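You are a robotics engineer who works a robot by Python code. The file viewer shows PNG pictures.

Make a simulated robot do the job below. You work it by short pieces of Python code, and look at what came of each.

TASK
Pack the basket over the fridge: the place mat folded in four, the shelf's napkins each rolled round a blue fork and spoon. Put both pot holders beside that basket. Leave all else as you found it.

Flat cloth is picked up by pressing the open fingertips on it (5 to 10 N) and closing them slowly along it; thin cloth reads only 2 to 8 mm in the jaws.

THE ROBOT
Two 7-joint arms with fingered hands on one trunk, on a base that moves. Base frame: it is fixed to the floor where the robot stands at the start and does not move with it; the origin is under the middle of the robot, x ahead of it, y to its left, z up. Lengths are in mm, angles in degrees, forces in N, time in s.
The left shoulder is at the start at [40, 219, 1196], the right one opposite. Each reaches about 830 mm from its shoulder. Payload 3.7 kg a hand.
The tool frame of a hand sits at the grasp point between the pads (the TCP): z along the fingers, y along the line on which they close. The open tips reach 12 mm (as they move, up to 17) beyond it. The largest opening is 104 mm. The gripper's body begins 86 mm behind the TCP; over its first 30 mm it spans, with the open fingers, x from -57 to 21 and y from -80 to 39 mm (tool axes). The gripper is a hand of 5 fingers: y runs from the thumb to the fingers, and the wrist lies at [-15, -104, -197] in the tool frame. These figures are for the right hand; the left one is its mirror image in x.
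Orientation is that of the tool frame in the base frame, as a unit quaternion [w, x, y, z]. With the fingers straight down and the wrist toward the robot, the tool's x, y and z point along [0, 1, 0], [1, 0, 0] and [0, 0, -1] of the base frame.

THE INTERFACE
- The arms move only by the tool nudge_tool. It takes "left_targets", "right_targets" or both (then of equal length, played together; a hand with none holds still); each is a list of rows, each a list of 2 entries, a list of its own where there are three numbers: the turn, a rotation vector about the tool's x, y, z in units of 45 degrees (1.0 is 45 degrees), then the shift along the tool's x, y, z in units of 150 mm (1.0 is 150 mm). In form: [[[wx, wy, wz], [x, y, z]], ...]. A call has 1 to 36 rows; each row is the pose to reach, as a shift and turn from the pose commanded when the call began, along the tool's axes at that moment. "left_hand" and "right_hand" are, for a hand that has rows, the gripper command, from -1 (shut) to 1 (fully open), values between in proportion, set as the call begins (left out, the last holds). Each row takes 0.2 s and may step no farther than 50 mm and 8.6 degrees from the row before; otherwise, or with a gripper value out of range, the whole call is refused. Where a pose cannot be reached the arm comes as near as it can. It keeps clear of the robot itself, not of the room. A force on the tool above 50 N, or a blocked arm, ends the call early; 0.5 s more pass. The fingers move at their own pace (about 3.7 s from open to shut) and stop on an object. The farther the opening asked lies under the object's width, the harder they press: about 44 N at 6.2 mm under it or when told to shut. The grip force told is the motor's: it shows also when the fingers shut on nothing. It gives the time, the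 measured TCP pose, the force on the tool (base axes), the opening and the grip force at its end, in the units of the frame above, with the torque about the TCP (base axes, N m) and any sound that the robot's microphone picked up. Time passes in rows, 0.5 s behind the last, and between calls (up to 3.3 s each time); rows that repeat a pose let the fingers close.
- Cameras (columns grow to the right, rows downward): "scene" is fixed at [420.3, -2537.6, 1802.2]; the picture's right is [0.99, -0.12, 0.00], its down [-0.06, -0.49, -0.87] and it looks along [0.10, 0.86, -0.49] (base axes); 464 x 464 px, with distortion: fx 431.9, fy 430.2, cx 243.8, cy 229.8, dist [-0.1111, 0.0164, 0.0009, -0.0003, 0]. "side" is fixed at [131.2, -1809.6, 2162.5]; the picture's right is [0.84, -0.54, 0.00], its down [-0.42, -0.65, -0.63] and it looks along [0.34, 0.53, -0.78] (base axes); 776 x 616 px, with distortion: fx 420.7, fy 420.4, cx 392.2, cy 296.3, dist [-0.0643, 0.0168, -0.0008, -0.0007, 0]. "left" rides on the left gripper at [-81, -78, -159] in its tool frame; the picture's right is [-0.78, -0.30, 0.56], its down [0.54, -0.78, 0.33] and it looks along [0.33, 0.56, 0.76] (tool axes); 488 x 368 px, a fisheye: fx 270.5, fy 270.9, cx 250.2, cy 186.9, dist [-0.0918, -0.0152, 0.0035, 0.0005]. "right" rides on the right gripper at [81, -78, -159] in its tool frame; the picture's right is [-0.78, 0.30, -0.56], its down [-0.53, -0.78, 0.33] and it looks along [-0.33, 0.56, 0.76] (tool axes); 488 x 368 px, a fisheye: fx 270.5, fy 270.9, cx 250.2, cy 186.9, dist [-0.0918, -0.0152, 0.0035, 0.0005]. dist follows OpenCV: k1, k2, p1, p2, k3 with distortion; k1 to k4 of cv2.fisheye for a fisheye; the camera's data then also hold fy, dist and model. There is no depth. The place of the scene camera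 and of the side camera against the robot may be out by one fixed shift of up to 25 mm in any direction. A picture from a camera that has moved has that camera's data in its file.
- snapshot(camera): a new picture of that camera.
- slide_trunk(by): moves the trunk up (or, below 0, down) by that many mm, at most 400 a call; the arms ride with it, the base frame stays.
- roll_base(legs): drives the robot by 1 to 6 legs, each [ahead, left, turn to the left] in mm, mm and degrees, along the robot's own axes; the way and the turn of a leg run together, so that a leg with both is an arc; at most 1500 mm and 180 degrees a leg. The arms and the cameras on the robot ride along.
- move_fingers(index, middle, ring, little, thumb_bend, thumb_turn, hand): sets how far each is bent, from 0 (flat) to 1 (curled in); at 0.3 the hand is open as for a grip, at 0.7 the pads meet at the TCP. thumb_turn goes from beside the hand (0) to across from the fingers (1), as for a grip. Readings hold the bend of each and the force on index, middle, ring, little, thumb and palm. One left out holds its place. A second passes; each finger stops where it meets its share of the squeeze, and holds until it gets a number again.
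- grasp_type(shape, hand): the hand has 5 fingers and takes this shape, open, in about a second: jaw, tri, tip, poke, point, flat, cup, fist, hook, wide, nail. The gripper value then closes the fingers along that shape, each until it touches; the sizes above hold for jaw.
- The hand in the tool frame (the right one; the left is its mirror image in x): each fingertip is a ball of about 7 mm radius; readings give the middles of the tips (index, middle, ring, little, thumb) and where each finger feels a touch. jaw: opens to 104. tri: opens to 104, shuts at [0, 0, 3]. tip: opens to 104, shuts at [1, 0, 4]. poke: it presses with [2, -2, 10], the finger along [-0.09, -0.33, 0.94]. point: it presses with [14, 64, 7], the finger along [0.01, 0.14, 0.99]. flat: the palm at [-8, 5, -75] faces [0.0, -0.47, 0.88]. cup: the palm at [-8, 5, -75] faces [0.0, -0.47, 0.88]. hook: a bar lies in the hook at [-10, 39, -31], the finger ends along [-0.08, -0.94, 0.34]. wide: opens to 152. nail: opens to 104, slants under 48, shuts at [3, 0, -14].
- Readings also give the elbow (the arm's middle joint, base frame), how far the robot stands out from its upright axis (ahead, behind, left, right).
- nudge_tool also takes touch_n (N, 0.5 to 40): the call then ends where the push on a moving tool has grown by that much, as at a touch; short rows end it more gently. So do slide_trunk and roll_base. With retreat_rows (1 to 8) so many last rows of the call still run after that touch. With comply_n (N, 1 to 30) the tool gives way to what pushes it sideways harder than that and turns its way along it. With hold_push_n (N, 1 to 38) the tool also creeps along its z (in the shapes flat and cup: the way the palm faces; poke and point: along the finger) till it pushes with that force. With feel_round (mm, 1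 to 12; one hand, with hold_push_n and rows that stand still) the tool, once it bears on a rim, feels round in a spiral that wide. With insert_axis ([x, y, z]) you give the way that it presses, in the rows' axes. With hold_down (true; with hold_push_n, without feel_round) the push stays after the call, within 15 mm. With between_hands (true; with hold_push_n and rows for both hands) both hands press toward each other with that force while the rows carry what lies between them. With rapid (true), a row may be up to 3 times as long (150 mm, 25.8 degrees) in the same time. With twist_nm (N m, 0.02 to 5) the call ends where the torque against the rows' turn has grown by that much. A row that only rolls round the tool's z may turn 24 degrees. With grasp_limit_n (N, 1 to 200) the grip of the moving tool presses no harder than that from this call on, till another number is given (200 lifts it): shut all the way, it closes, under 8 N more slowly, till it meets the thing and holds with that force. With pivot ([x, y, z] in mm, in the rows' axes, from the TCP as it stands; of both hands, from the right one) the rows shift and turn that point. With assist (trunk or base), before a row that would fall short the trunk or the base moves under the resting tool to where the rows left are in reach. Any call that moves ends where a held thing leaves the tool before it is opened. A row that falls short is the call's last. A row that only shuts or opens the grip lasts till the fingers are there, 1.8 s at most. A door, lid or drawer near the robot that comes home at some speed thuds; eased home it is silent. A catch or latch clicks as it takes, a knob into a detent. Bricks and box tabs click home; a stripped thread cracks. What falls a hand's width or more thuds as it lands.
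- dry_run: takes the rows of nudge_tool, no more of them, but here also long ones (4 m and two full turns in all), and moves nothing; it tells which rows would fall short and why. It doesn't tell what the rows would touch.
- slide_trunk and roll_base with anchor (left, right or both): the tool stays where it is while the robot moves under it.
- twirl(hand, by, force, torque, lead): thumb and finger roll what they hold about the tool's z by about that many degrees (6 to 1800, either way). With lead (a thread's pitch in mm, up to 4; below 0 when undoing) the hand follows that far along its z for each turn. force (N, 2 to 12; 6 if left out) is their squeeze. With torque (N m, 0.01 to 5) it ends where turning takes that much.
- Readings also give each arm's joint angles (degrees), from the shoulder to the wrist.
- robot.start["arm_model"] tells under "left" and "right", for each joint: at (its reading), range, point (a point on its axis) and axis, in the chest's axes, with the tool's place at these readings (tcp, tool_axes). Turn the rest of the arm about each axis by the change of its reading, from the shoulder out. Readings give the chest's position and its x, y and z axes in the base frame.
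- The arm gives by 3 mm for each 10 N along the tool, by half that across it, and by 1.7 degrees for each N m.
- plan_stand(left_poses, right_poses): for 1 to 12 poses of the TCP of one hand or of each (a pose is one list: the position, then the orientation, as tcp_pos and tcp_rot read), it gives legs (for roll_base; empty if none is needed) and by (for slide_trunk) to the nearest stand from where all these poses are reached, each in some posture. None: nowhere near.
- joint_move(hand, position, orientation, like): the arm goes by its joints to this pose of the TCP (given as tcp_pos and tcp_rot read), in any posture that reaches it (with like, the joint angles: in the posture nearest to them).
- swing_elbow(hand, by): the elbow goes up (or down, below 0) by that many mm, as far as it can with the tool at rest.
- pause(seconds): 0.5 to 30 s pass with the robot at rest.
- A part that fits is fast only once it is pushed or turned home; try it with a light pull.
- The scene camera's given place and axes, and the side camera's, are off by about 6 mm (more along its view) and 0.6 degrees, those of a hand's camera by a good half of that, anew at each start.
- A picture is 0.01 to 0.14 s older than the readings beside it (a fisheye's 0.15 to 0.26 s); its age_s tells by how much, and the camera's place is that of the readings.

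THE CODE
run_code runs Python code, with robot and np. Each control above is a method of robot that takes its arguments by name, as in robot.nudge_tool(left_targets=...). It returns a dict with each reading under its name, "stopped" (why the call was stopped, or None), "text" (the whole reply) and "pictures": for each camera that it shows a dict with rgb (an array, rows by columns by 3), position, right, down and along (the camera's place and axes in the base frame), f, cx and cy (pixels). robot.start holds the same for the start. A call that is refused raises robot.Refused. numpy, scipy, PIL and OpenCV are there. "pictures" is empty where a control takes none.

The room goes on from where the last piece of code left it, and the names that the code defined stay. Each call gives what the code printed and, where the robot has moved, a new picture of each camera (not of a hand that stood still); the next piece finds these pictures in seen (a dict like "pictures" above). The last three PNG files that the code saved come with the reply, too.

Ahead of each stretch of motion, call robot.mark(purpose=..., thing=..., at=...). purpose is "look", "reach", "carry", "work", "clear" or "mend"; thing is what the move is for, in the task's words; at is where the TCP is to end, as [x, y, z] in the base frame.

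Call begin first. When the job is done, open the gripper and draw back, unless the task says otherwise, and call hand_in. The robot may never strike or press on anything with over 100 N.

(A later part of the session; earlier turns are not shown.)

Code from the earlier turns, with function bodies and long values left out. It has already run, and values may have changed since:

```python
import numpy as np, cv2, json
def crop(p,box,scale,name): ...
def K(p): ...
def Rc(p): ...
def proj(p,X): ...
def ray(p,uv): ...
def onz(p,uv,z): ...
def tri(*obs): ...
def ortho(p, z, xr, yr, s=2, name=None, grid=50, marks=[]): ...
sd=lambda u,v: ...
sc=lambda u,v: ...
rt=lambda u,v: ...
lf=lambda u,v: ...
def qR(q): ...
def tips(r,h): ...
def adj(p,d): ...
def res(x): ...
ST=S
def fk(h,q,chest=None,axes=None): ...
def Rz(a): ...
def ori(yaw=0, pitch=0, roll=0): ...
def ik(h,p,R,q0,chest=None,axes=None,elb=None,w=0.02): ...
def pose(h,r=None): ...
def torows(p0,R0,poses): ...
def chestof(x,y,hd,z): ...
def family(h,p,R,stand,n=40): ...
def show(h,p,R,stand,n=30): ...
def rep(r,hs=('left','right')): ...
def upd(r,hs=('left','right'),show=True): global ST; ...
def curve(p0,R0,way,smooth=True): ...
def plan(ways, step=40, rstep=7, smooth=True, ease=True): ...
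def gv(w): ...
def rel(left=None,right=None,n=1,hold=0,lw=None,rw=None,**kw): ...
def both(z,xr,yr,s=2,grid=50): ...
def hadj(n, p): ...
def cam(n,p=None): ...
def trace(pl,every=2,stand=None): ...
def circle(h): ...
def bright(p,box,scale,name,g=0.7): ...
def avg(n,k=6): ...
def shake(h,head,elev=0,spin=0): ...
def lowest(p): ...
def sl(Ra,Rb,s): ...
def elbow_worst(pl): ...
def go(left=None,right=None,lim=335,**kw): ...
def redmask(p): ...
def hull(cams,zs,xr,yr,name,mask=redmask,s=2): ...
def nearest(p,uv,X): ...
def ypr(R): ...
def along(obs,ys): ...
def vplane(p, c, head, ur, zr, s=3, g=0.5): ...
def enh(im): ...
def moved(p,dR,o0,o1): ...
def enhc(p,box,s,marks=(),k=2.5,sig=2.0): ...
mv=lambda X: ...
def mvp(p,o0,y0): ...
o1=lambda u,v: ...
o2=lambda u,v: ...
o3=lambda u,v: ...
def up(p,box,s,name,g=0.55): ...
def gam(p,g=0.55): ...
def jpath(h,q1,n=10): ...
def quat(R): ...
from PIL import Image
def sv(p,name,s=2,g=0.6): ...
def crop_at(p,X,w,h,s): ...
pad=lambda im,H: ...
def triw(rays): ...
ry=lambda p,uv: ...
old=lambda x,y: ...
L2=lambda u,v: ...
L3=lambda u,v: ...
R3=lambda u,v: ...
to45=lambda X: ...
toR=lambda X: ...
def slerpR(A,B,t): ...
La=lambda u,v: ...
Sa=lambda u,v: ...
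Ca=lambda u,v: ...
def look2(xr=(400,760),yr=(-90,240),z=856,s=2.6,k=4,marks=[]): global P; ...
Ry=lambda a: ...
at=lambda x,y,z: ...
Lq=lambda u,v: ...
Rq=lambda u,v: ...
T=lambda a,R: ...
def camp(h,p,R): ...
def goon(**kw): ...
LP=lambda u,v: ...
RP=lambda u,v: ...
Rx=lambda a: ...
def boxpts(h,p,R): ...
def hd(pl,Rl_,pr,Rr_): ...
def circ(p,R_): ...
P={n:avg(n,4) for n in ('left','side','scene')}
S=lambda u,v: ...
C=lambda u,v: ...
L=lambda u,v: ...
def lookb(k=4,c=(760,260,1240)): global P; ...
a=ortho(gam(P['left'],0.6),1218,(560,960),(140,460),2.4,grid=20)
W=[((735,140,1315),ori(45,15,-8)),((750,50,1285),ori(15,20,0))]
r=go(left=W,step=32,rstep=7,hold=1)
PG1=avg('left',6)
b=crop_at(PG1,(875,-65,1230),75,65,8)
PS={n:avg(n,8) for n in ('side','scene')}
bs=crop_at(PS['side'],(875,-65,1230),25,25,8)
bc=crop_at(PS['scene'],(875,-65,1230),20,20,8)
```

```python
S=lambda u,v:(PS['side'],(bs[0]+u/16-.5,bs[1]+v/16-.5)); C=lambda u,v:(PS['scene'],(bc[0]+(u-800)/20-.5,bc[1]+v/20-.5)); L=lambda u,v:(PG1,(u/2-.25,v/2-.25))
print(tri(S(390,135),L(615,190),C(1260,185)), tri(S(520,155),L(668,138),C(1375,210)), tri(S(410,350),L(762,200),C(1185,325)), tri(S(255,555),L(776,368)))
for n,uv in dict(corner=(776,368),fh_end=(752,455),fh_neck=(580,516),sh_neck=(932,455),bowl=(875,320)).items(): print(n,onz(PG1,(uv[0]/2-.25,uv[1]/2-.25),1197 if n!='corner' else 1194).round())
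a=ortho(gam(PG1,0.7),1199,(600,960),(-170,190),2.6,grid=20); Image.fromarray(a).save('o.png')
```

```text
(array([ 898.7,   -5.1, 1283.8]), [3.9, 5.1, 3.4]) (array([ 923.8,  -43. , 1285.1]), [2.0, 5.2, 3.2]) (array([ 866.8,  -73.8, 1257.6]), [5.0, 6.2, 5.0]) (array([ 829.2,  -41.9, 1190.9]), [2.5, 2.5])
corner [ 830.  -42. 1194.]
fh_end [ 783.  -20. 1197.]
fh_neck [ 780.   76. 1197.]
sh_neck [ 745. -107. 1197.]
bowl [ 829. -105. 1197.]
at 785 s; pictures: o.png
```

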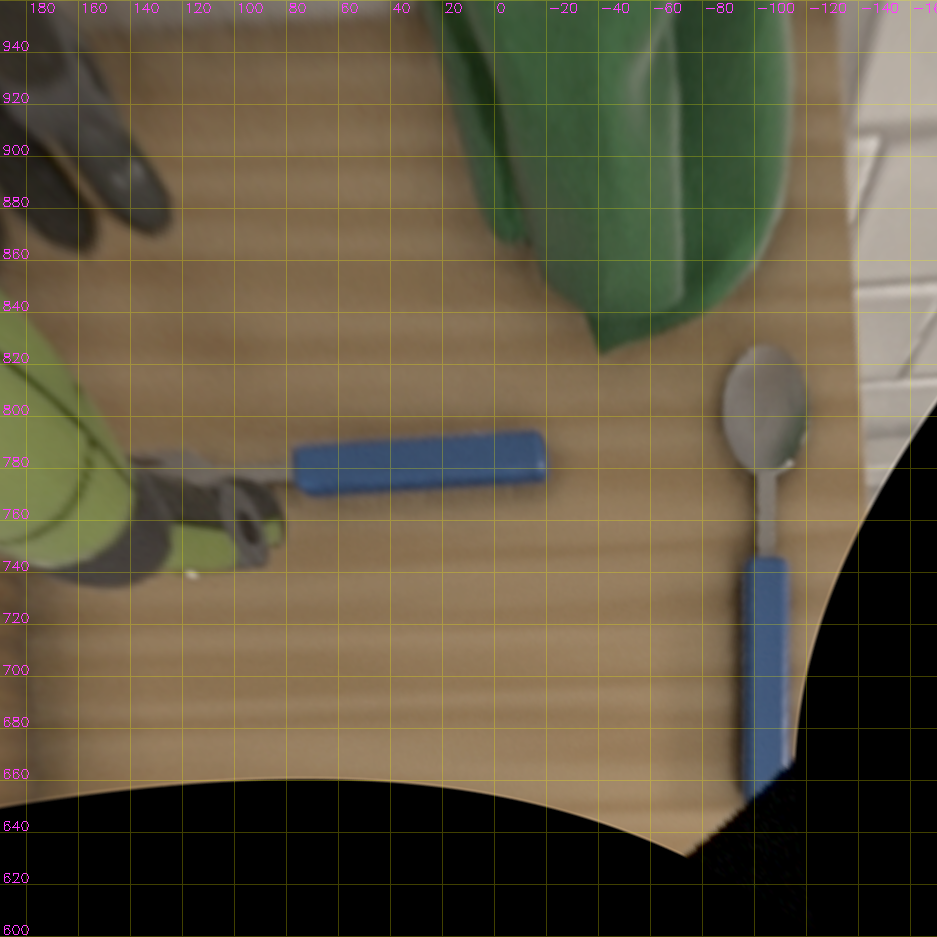

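```python
robot.mark(purpose='reach',thing='green napkin',at=[886,-42,1246])
W=[((820,0,1318),ori(4,30,0)),((876,-40,1312),ori(-4,32,0)),((885,-42,1275),ori(-4,28,0))]
_=go(left=W+[((886,-42,1246),ori(-4,26,0))],dry=True)
r=go(left=W,step=26,rstep=6,lw=85)
r=go(left=[((886,-42,1246),ori(-4,26,0))],step=10,touch_n=4)
sv(avg('left',3),'l.png',2,0.6)
r=rel(left=(0,0,0),hold=12,lw=0,grasp_limit_n=200)
print(r['left_fingertips'])
```

```text
7 rows: every row is in reach
t 787.4 stopped: None
  left [ 884.5  -43.3 1274.8] ypr [-4.2 28.3  0.1] F [-0.3, -0.1, 0.2] w 85.7 g 0.1 ff [0.1, 0.0, 0.0, 0.0, 0.0, 0.1] 
      q [100.  25. -69.  44.  49. -55.  30.] elb [454.9, 104.8, 1284.8]
  base [62.9, -154.9, -12.0] chest z 1224.6 ["left joints allow a turn about the tool's z of: [30.0, -40.0]", 'stops so far: 1']
t 789.2 stopped: None
  left [ 886.2  -41.9 1246.4] ypr [-4.2 25.9  0. ] F [-0.2, 0.0, 0.5] w 85.7 g 0.0 ff [0.0, 0.0, 0.0, 0.0, 0.0, 0.0] 
      q [ 98.  25. -69.  44.  49. -55.  29.] elb [457.0, 106.1, 1274.1]
  base [62.9, -154.9, -12.0] chest z 1224.6 ["left joints allow a turn about the tool's z of: [30.0, -40.0]", 'stops so far: 1']
t 795.5 stopped: None
  left [ 886.2  -41.9 1246.5] ypr [-4.2 25.9  0. ] F [-0.2, -0.1, 0.5] w 0.0 g 44.2 ff [0.0, 0.0, 0.0, 0.0, 0.0, 0.0] 
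      q [ 98.  25. -69.  44.  49. -55.  29.] elb [457.0, 106.1, 1274.1]
  base [62.9, -154.9, -12.0] chest z 1224.6 ["left joints allow a turn about the tool's z of: [30.0, -40.0]", 'stops so far: 1']
[[-7.0, 3.9, 5.8], [11.9, 0.6, 4.4], [28.5, 0.2, -0.4], [43.2, 35.7, -10.9], [1.3, -5.3, 3.0]]
at 795 s; pictures: scene, left, side, l.png
```

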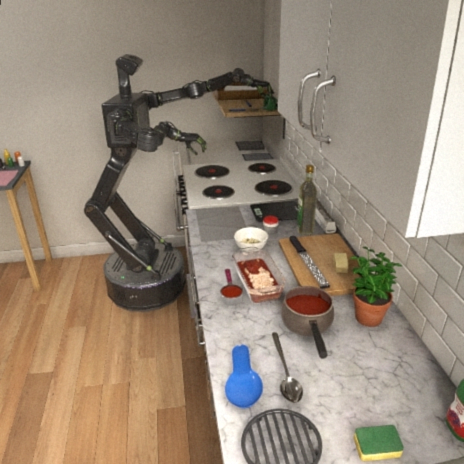

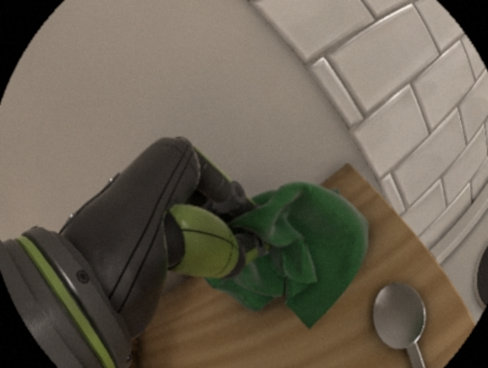

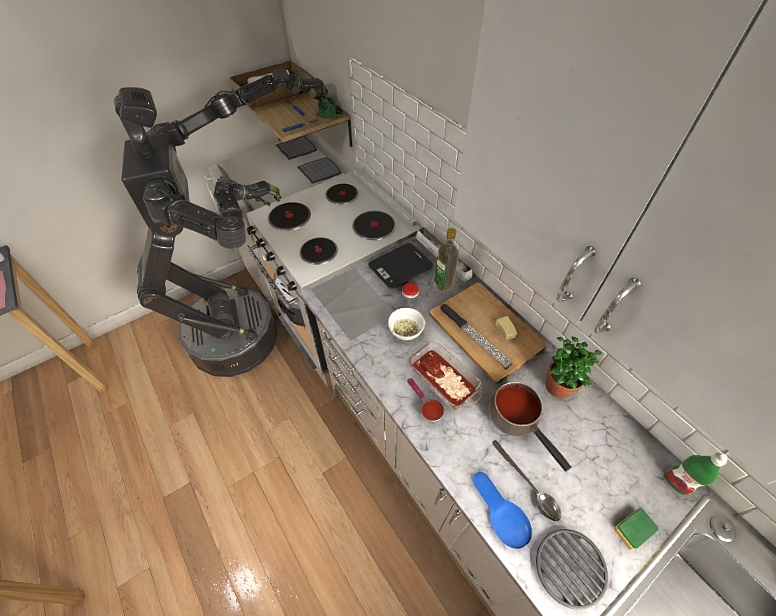

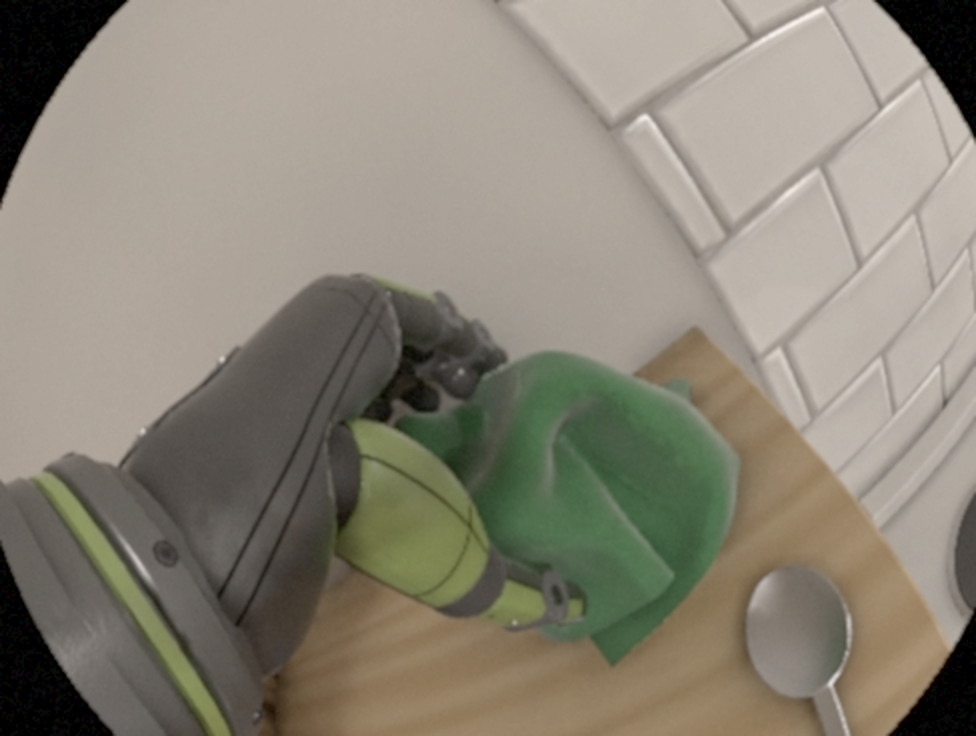

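```python
robot.mark(purpose='carry',thing='green napkin',at=[530,20,1060])
W=[((882,-38,1300),ori(-4,33,0)),((872,-25,1400),ori(-4,50,0))]
_=go(left=W,dry=True)
r=go(left=W,step=22,rstep=5,hold=1)
lookb(c=(850,-40,1300))
```

```text
5 rows: every row is in reach
t 797.6 stopped: None
  left [ 872.   -24.5 1399.9] ypr [-3.4 49.6 -0.5] F [-0.4, 0.2, 0.4] w 0.0 g 44.4 ff [0.0, 0.0, 0.0, 0.1, 0.1, 0.1] 
      q [104.  32. -69.  58.  34. -47.  42.] elb [442.1, 147.0, 1301.1]
  base [62.9, -154.9, -12.0] chest z 1225.8 ["left joints allow a turn about the tool's z of: [50.0, -60.0]", 'stops so far: 1']
at 798 s; pictures: scene, left, side, s.png, l.png
```

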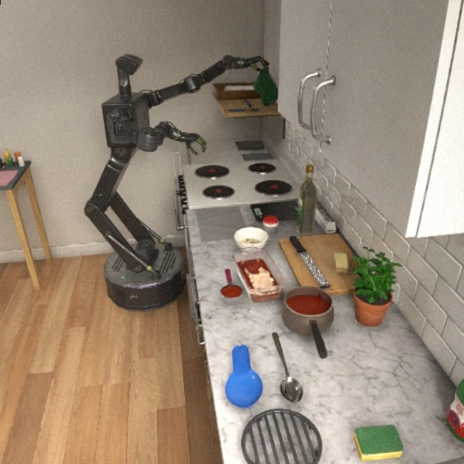

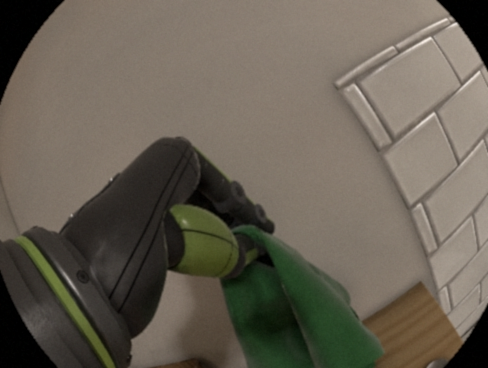

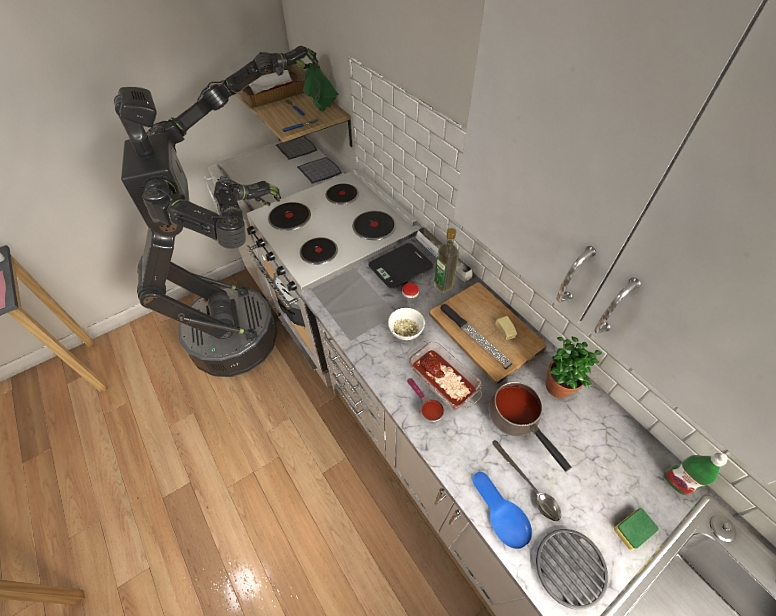

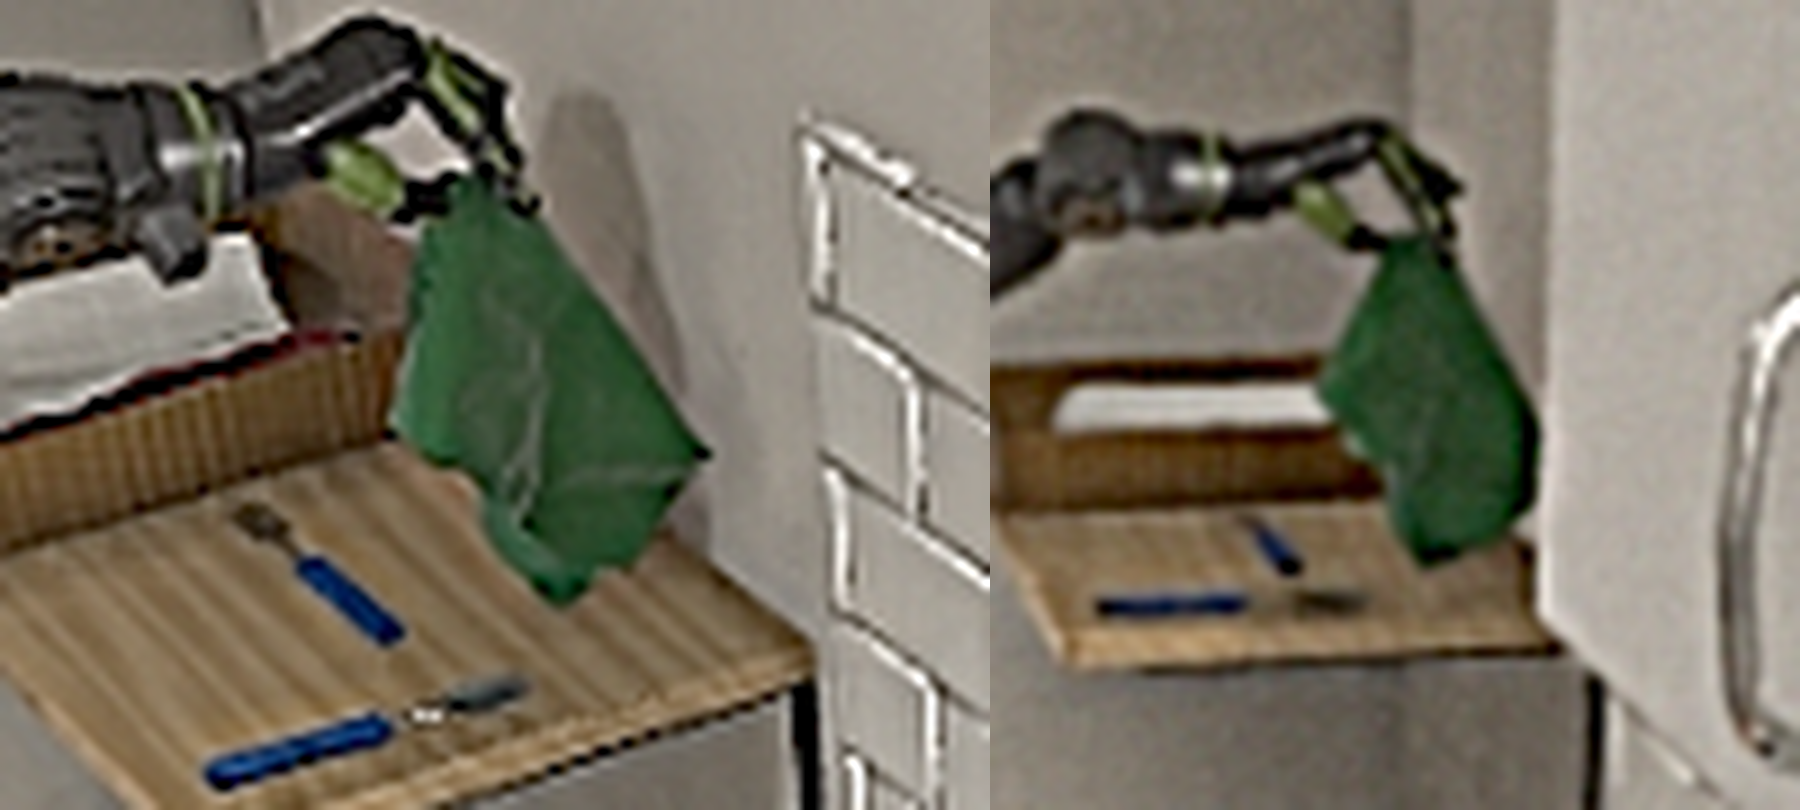

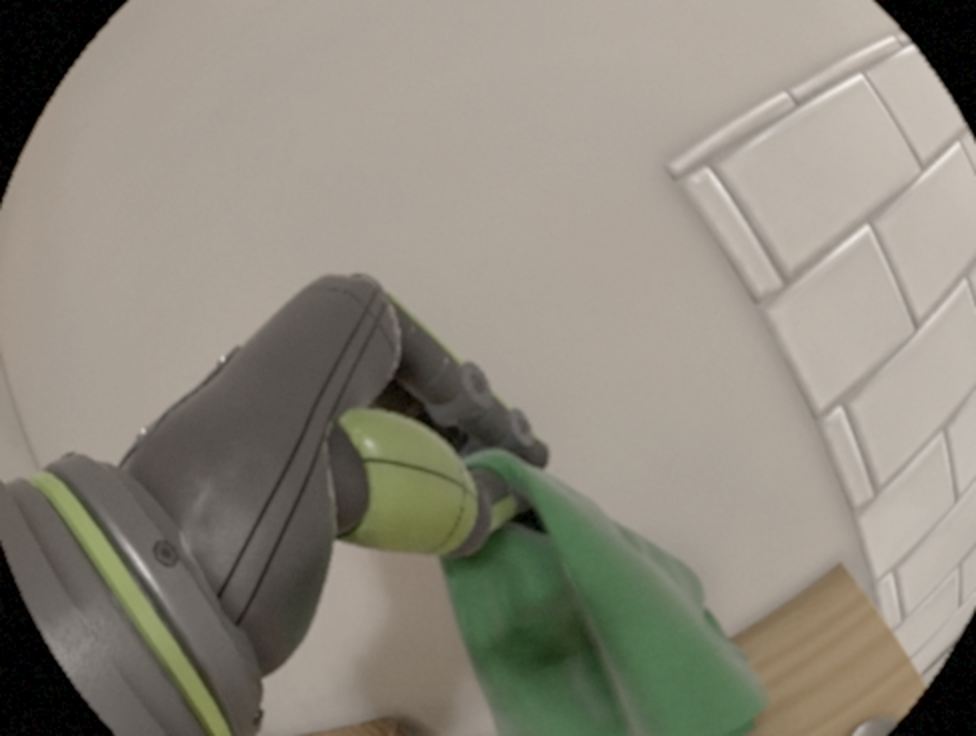

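```python
W=[((800,-18,1414),ori(-4,46,0)),((660,-10,1414),ori(-3,36,0)),((560,0,1400),ori(-2,26,0))]
pl=plan({'left':W},36,6); print([circ(p,R_) for p,R_ in pl['left']]); _=go(left=W,dry=True)
r=go(left=W,step=36,rstep=6)
r=upd(robot.roll_base(legs=[[0,0,12]],anchor='left'))
_,_,pts0=ik('left',*pose('left'),np.array(ST['left_joint angles'])); print(pts0[1].round())
W=[((535,10,1300),ori(-2,22,0)),((528,20,1180),ori(-2,18,0)),((528,30,1090),ori(-2,16,0))]
pl=plan({'left':W},36,6); print([circ(p,R_) for p,R_ in pl['left']]); _=go(left=W,dry=True)
```

```text
[(167, 544), (189, 521), (208, 497), (223, 475), (235, 455), (245, 436), (253, 420), (261, 406), (268, 392), (271, 385)]
9 rows: every row is in reach
t 801.2 stopped: None
  left [ 559.     0.4 1398.8] ypr [-2.3 26.3  0. ] F [-0.2, -0.1, 0.5] w 0.0 g 44.7 ff [0.0, 0.0, 0.0, 0.0, 0.1, 0.1] 
      q [ 121.   52.  -62.  110.   67. -105.   56.] elb [368.1, 247.8, 1343.0]
  base [62.9, -154.9, -12.0] chest z 1224.9 ["left joints allow a turn about the tool's z of: [140.0, -120.0]", 'stops so far: 1']
t 803.4 stopped: None
  left [ 560.1    1.3 1398.7] ypr [-2.2 25.9  0.1] F [-0.5, 0.0, 0.4] w 0.0 g 43.8 ff [0.1, 0.0, 0.0, 0.1, 0.0, 0.0] 
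      q [118.  39. -62. 103.  65. -97.  54.] elb [327.1, 249.9, 1353.7]
  right [ 490.6 -248.6 1039.8] ypr [14.9 25.   0. ] F [0.2, -0.1, -0.3] w 26.7 g 0.0 ff [0.0, 0.0, 0.0, 0.1, 0.0, 0.1] 
      q [  86.   49. -100.  143.   16.  -79.   90.] elb [326.0, -601.0, 1207.0]
  base [61.6, -153.8, -0.1] chest z 1224.9 ['stops so far: 1']
[ 104.   65. 1226.]
[(272, 401), (283, 375), (293, 352), (301, 331), (308, 313), (314, 298), (319, 287), (323, 278), (327, 273), (328, 272)]
9 rows: every row is in reach
at 803 s; pictures: scene, right, left, side
```

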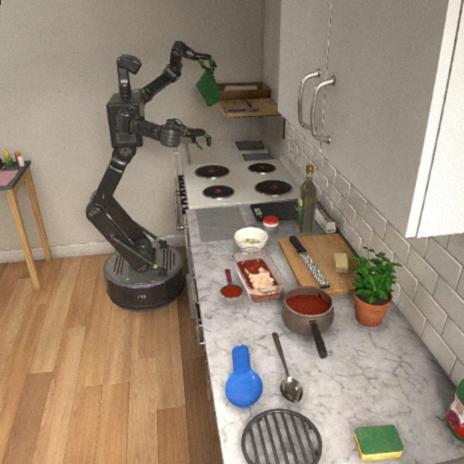

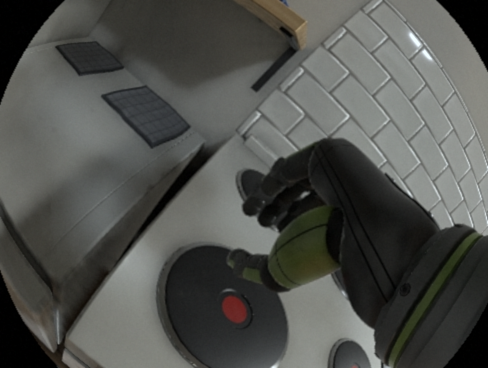

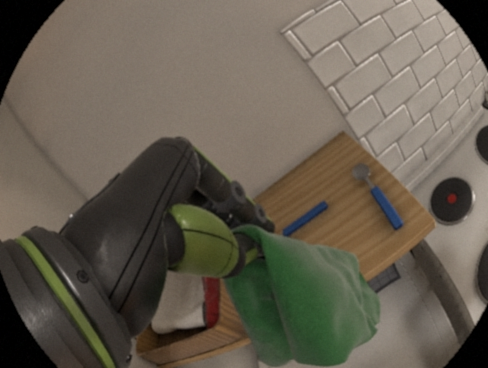

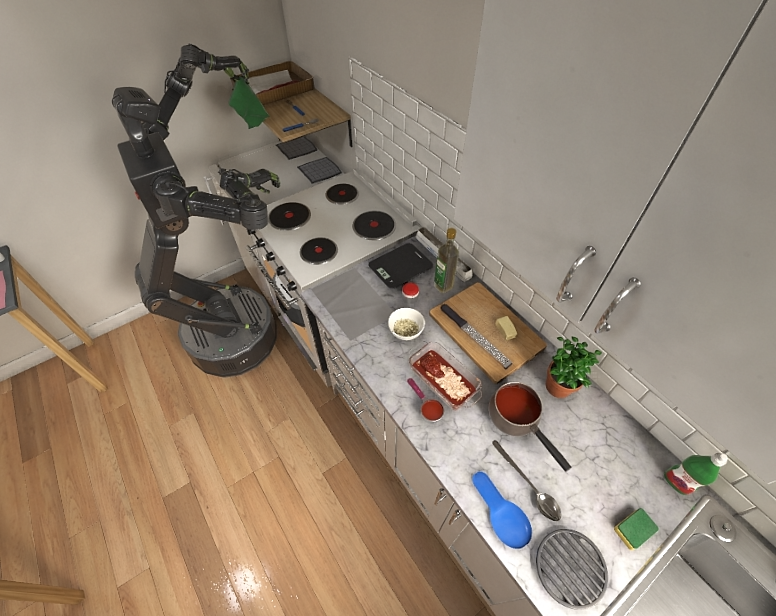

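```python
robot.mark(purpose='reach',thing='green napkin corner',at=[480,-130,1010])
WL=[((535,12,1310),ori(-2,22,0)),((522,30,1210),ori(-2,18,0))]
WR=[((490,-200,1030),ori(38,36,0)),((480,-140,1015),ori(60,48,0))]
pl=go(left=WL,right=WR,dry=True,step=30); trace({'right':pl['right']},3)
r=go(left=WL,right=WR,step=30,rstep=6,rw=50,hold=3)
def look4(c,k=4,w=55):
    global P,bs,bc
    P={n:avg(n,k) for n in ('left','right','side','scene')}
    bs=crop_at(P['side'],c,w*0.8,w*0.8,8); bc=crop_at(P['scene'],c,w*0.64,w*0.64,8)
    i1=enhc(gam(P['side'],0.8),bs,10); i2=enhc(gam(P['scene'],0.8),bc,12.5); h=min(i1.shape[0],i2.shape[0])
    global W1; W1=i1.shape[1]
    Image.fromarray(np.hstack([i1[:h],i2[:h]])).save('s.png')
    a=np.hstack([enhc(gam(P[n],0.8),(0,0,488,368),2,k=1.8) for n in ('left','right')]); Image.fromarray(a).save('h.png')
S=lambda u,v:(P['side'],(bs[0]+u/10-.5,bs[1]+v/10-.5)); C=lambda u,v:(P['scene'],(bc[0]+(u-W1)/12.5-.5,bc[1]+v/12.5-.5))
L=lambda u,v:(P['left'],(u/2-.25,v/2-.25)); Rr_=lambda u,v:(P['right'],((u-976)/2-.25,v/2-.25))
look4((520,20,1110))
```

```text
9 rows: every row is in reach
r [ 491. -243. 1039.] [  87.   50. -101.  142.   14.  -74.   90.] 3.8 E [ 323. -604. 1208.] W [ 327. -313. 1170.]
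r [ 490. -207. 1032.] [  81.   54. -104.  139.   -3.  -51.   88.] 0.0 E [ 303. -619. 1191.] W [ 337. -333. 1135.]
r [ 485. -164. 1021.] [ 70.  54. -98. 130. -24. -27.  95.] 0.0 E [ 295. -618. 1154.] W [ 366. -340. 1092.]
r [ 480. -140. 1015.] [ 59.  51. -88. 124. -37. -14. 100.] 0.0 E [ 289. -608. 1116.] W [ 385. -335. 1069.]
t 806.7 stopped: None
  left [ 522.1   29.4 1209.5] ypr [-2.1 18.   0.1] F [-0.3, -0.1, 0.3] w 0.0 g 44.1 ff [0.0, 0.1, 0.1, 0.1, 0.1, 0.1] 
      q [ 98.  56. -66. 130.  61. -92.  67.] elb [294.0, 316.2, 1261.0]
  right [ 480.2 -140.1 1014.6] ypr [60.  48.   0.2] F [-0.2, -0.1, -0.2] w 48.9 g 0.0 ff [0.0, 0.0, 0.1, 0.0, 0.0, 0.0] 
      q [ 59.  51. -88. 124. -37. -14. 100.] elb [288.1, -609.0, 1115.9]
  base [61.6, -153.8, -0.2] chest z 1225.3 ["left joints allow a turn about the tool's z of: [230.0, -110.0]", "right joints allow a turn about the tool's z of: [140.0, -270.0]", 'stops so far: 1']
at 807 s; pictures: scene, right, left, side, s.png, h.png
```

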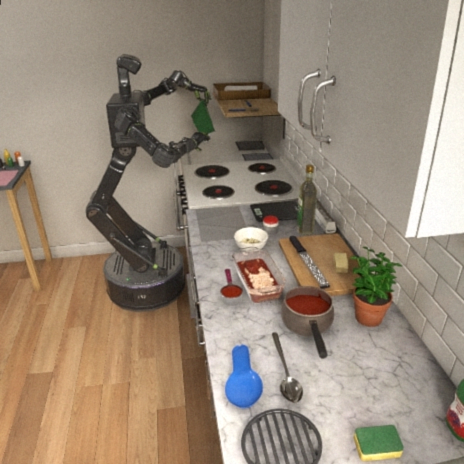

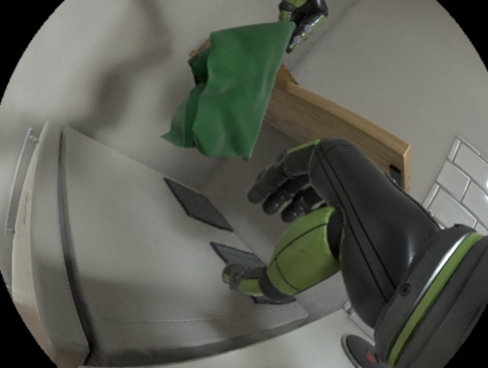

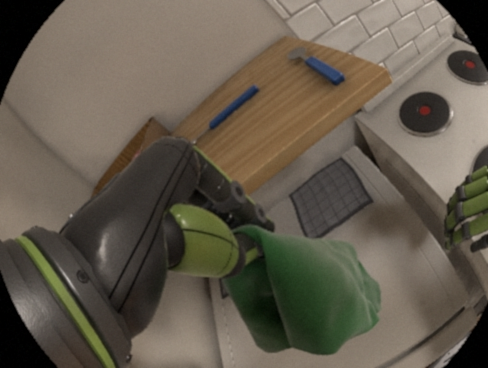

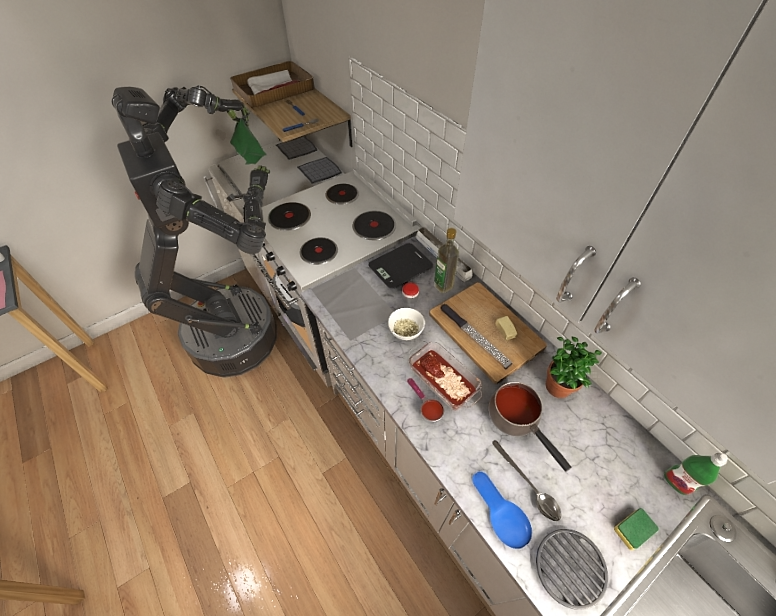

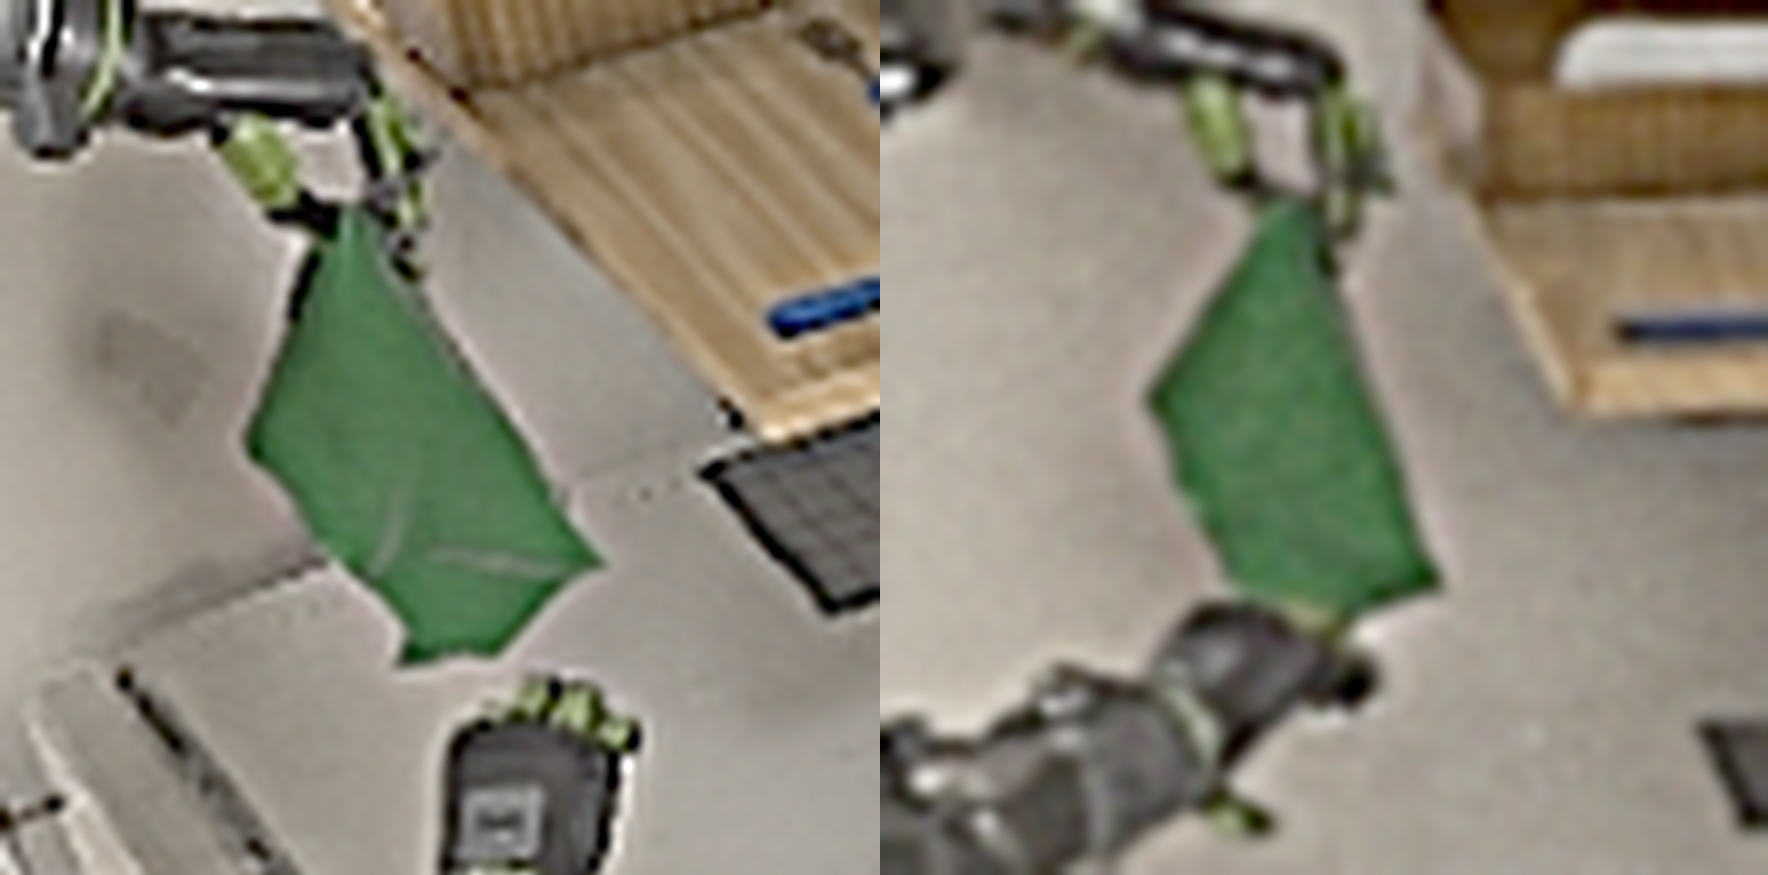

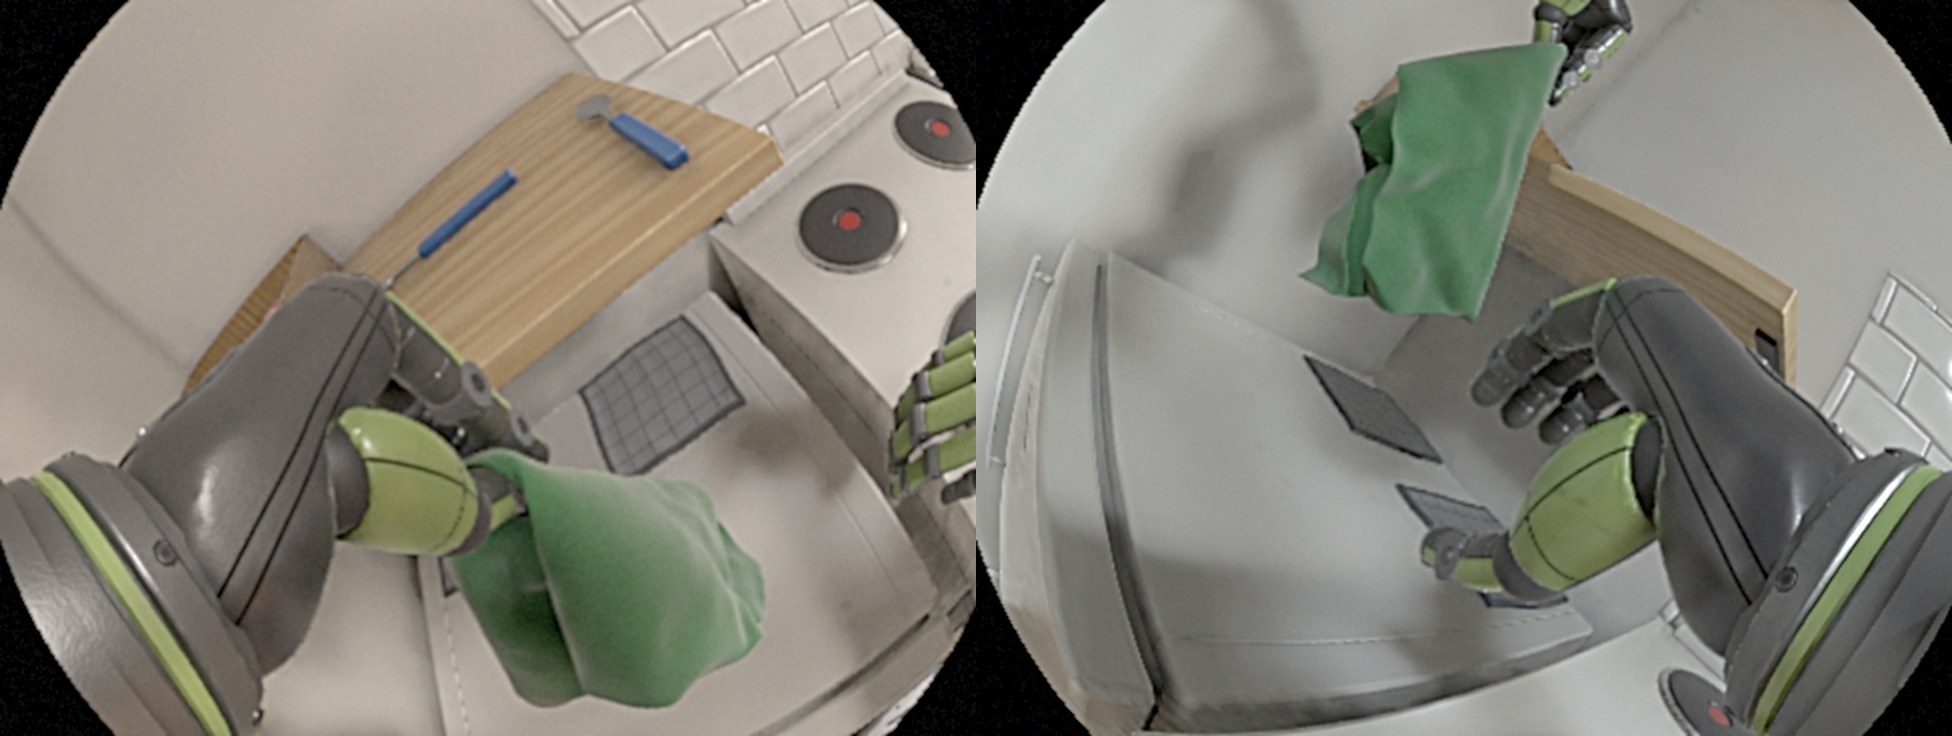

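```python
PR=avg('right',10); PLf=avg('left',8)
Image.fromarray(enhc(gam(PR,0.75),(150,10,310,170),7,k=2.2)).save('r.png')
Image.fromarray(enhc(gam(PLf,0.75),(210,210,400,368),6,k=2.2)).save('l.png')
print('A',tri(S(605,563),C(1442,585),Rr_(1472,320)))
print('B',tri(S(400,662),Rr_(1300,275)))
print('B2',tri(S(497,655),Rr_(1378,302)))
print('F',tri(S(248,440),C(1148,398),Rr_(1398,66)))
print('top',tri(S(355,205),C(1295,200),Rr_(1562,45),L(490,455)))
```

```text
A (array([ 568.1,   -9.3, 1051. ]), [1.9, 1.8, 0.9])
B (array([ 469.4,   25.7, 1015.3]), [2.1, 2.1])
B2 (array([ 505.7,   -7.8, 1027. ]), [5.3, 5.3])
F (array([ 432.3,   21.3, 1142.2]), [3.0, 3.9, 1.2])
top (array([ 505.7,   18.2, 1234.8]), [2.4, 4.2, 1.5, 1.1])
at 808 s; pictures: r.png, l.png
```

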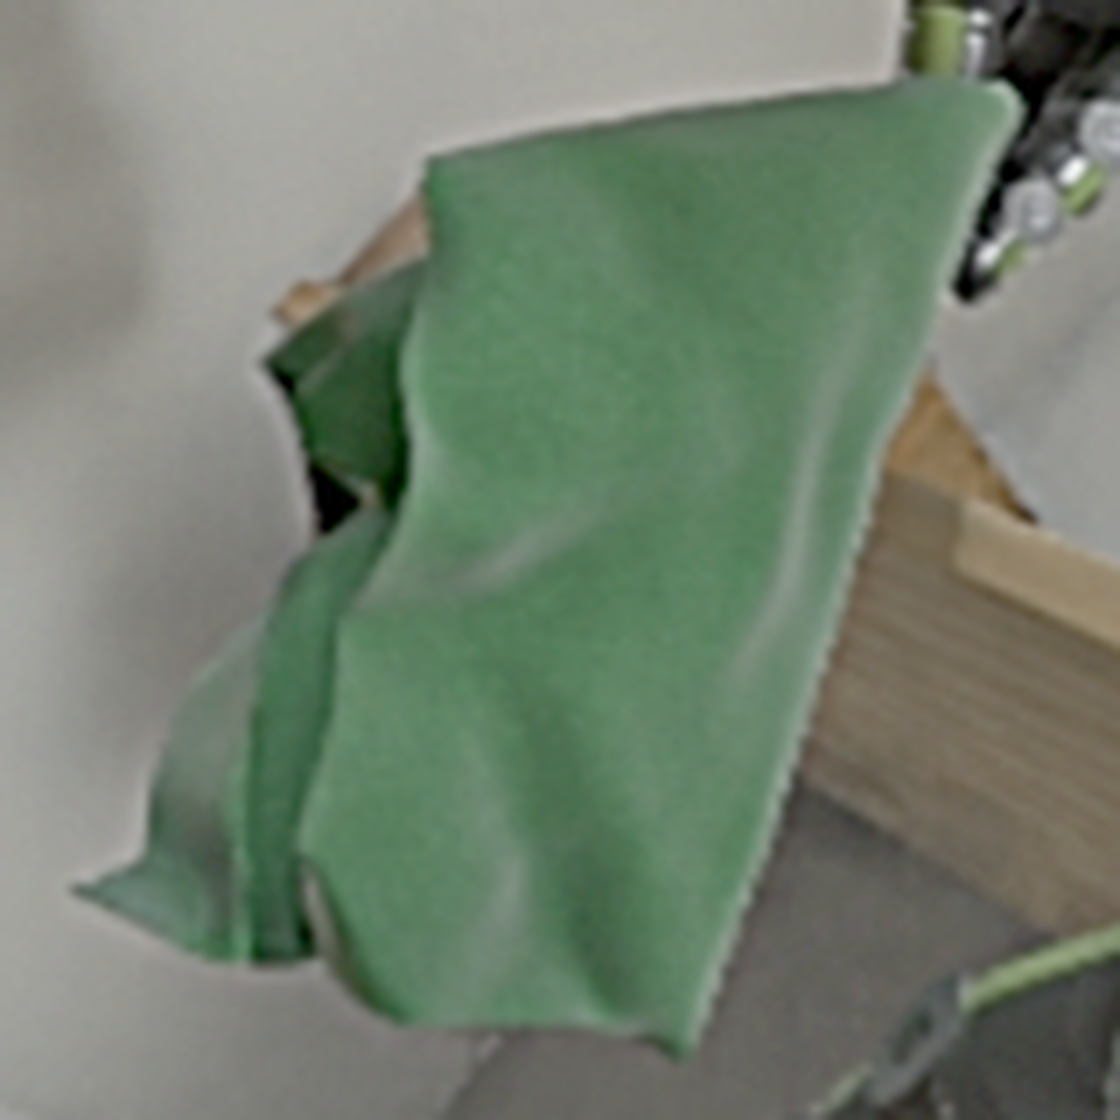

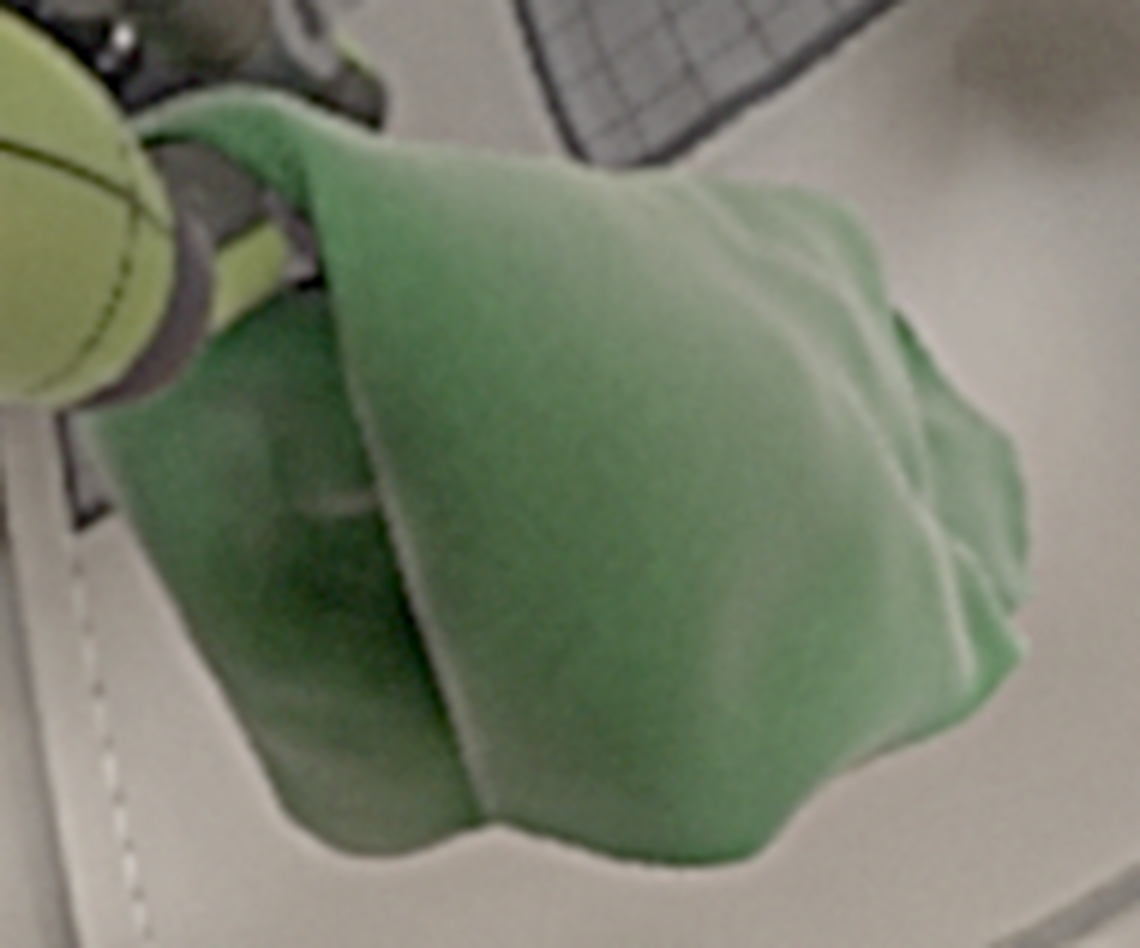

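```python
R7=lambda u,v:(PR,(150+u/7-.5,10+v/7-.5))
PS={n:avg(n,12) for n in ('side','scene')}
b2=crop_at(PS['side'],(490,10,1040),16,14,8); im=enhc(gam(PS['side'],0.8),b2,30,k=2.0)
# epipolar lines of right-cam points in the side picture
for k_,(u,v) in enumerate([(75,888),(150,850),(160,760),(260,620),(230,960),(300,850),(400,1020),(690,1055)]):
    o,d=ry(*R7(u,v)); X=o+np.arange(280,420,10)[:,None]*d; uv=(proj(PS['side'],X)-b2[:2]+.5)*30
    for i,w in enumerate(uv): cv2.circle(im,(int(w[0]),int(w[1])),2 if i%5 else 4,[(255,0,0),(255,255,0),(0,255,255),(255,0,255),(255,255,255),(0,0,255),(255,128,0),(0,0,0)][k_],-1)
    print(k_,X[0].round(),X[5].round(),X[10].round())
Image.fromarray(im).save('s.png')
qr=np.array(ST['right_joint angles'])
for p_ in [(480,24,1020),(510,24,950)]:
  for o_ in [(90,0,-70),(90,0,-50),(110,0,-60),(90,20,-50),(120,0,-50),(75,30,-30)]:
    q,e,pts=ik('right',np.array(p_,float),ori(*o_),qr); print(p_,o_,q.round(),round(e,1),pts[3].round(),pts[5].round(),camp('right',np.array(p_,float),ori(*o_)).round())
```

```text
0 [ 451.   -1. 1021.] [ 474.   43. 1014.] [ 496.   87. 1006.]
1 [ 458.   -3. 1032.] [ 481.   41. 1026.] [ 505.   85. 1021.]
2 [ 452.    1. 1044.] [ 475.   46. 1040.] [ 498.   90. 1037.]
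3 [ 452.    2. 1069.] [ 475.   46. 1070.] [ 498.   91. 1071.]
4 [ 474.  -13. 1025.] [ 501.   29. 1019.] [ 527.   70. 1012.]
5 [ 474.  -11. 1044.] [ 501.   31. 1041.] [ 528.   73. 1038.]
6 [ 496.  -28. 1033.] [ 526.   12. 1027.] [ 557.   51. 1022.]
7 [ 525.  -52. 1054.] [ 561.  -17. 1052.] [ 596.   18. 1050.]
(480, 24, 1020) (90, 0, -70) [  87.   -5. -113.  112.    1.  -76.   29.] 0.0 [ 418. -329. 1203.] [ 300.  -81. 1101.] [303. -54. 998.]
(480, 24, 1020) (90, 0, -50) [ 105.   -5. -115.  110.   26.  -56.   43.] 0.0 [ 410. -328. 1298.] [ 339.  -81. 1158.] [ 306.  -54. 1060.]
(480, 24, 1020) (110, 0, -60) [ 108.   -0. -125.  114.   -3.  -41.   51.] 0.0 [ 409. -356. 1313.] [ 362. -130. 1132.] [ 339. -110. 1029.]
(480, 24, 1020) (90, 20, -50) [ 102.    6. -121.  113.   -7.  -38.   60.] 0.0 [ 417. -389. 1280.] [ 375. -142. 1128.] [ 334. -104. 1037.]
(480, 24, 1020) (120, 0, -50) [ 117.   -1. -130.  108.  -20.  -18.   77.] 0.0 [ 393. -353. 1356.] [ 410. -137. 1158.] [ 368. -130. 1060.]
(480, 24, 1020) (75, 30, -30) [  96.   10. -115.  112.   -3.  -36.   73.] 0.0 [ 419. -411. 1253.] [ 386. -147. 1130.] [ 327.  -87. 1065.]
(510, 24, 950) (90, 0, -70) [  75.   -2. -115.  101.  -11.  -68.   28.] 0.0 [ 408. -342. 1138.] [ 330.  -81. 1031.] [333. -54. 928.]
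(510, 24, 950) (90, 0, -50) [  94.   -5. -120.  101.   15.  -52.   43.] 0.0 [ 419. -328. 1238.] [ 369.  -81. 1088.] [336. -54. 990.]
(510, 24, 950) (110, 0, -60) [  95.    1. -127.  103.  -13.  -38.   50.] 0.0 [ 422. -362. 1239.] [ 392. -130. 1062.] [ 369. -110.  959.]
(510, 24, 950) (90, 20, -50) [  89.    7. -122.  102.  -18.  -33.   60.] 0.0 [ 421. -392. 1210.] [ 405. -142. 1058.] [ 364. -104.  967.]
(510, 24, 950) (120, 0, -50) [ 102.   -0. -131.   97.  -28.  -16.   74.] 0.0 [ 417. -357. 1281.] [ 440. -137. 1088.] [ 398. -130.  990.]
(510, 24, 950) (75, 30, -30) [  85.   10. -116.  101.  -15.  -30.   74.] 0.0 [ 418. -411. 1188.] [ 416. -147. 1060.] [357. -87. 995.]
at 808 s; pictures: s.png
```

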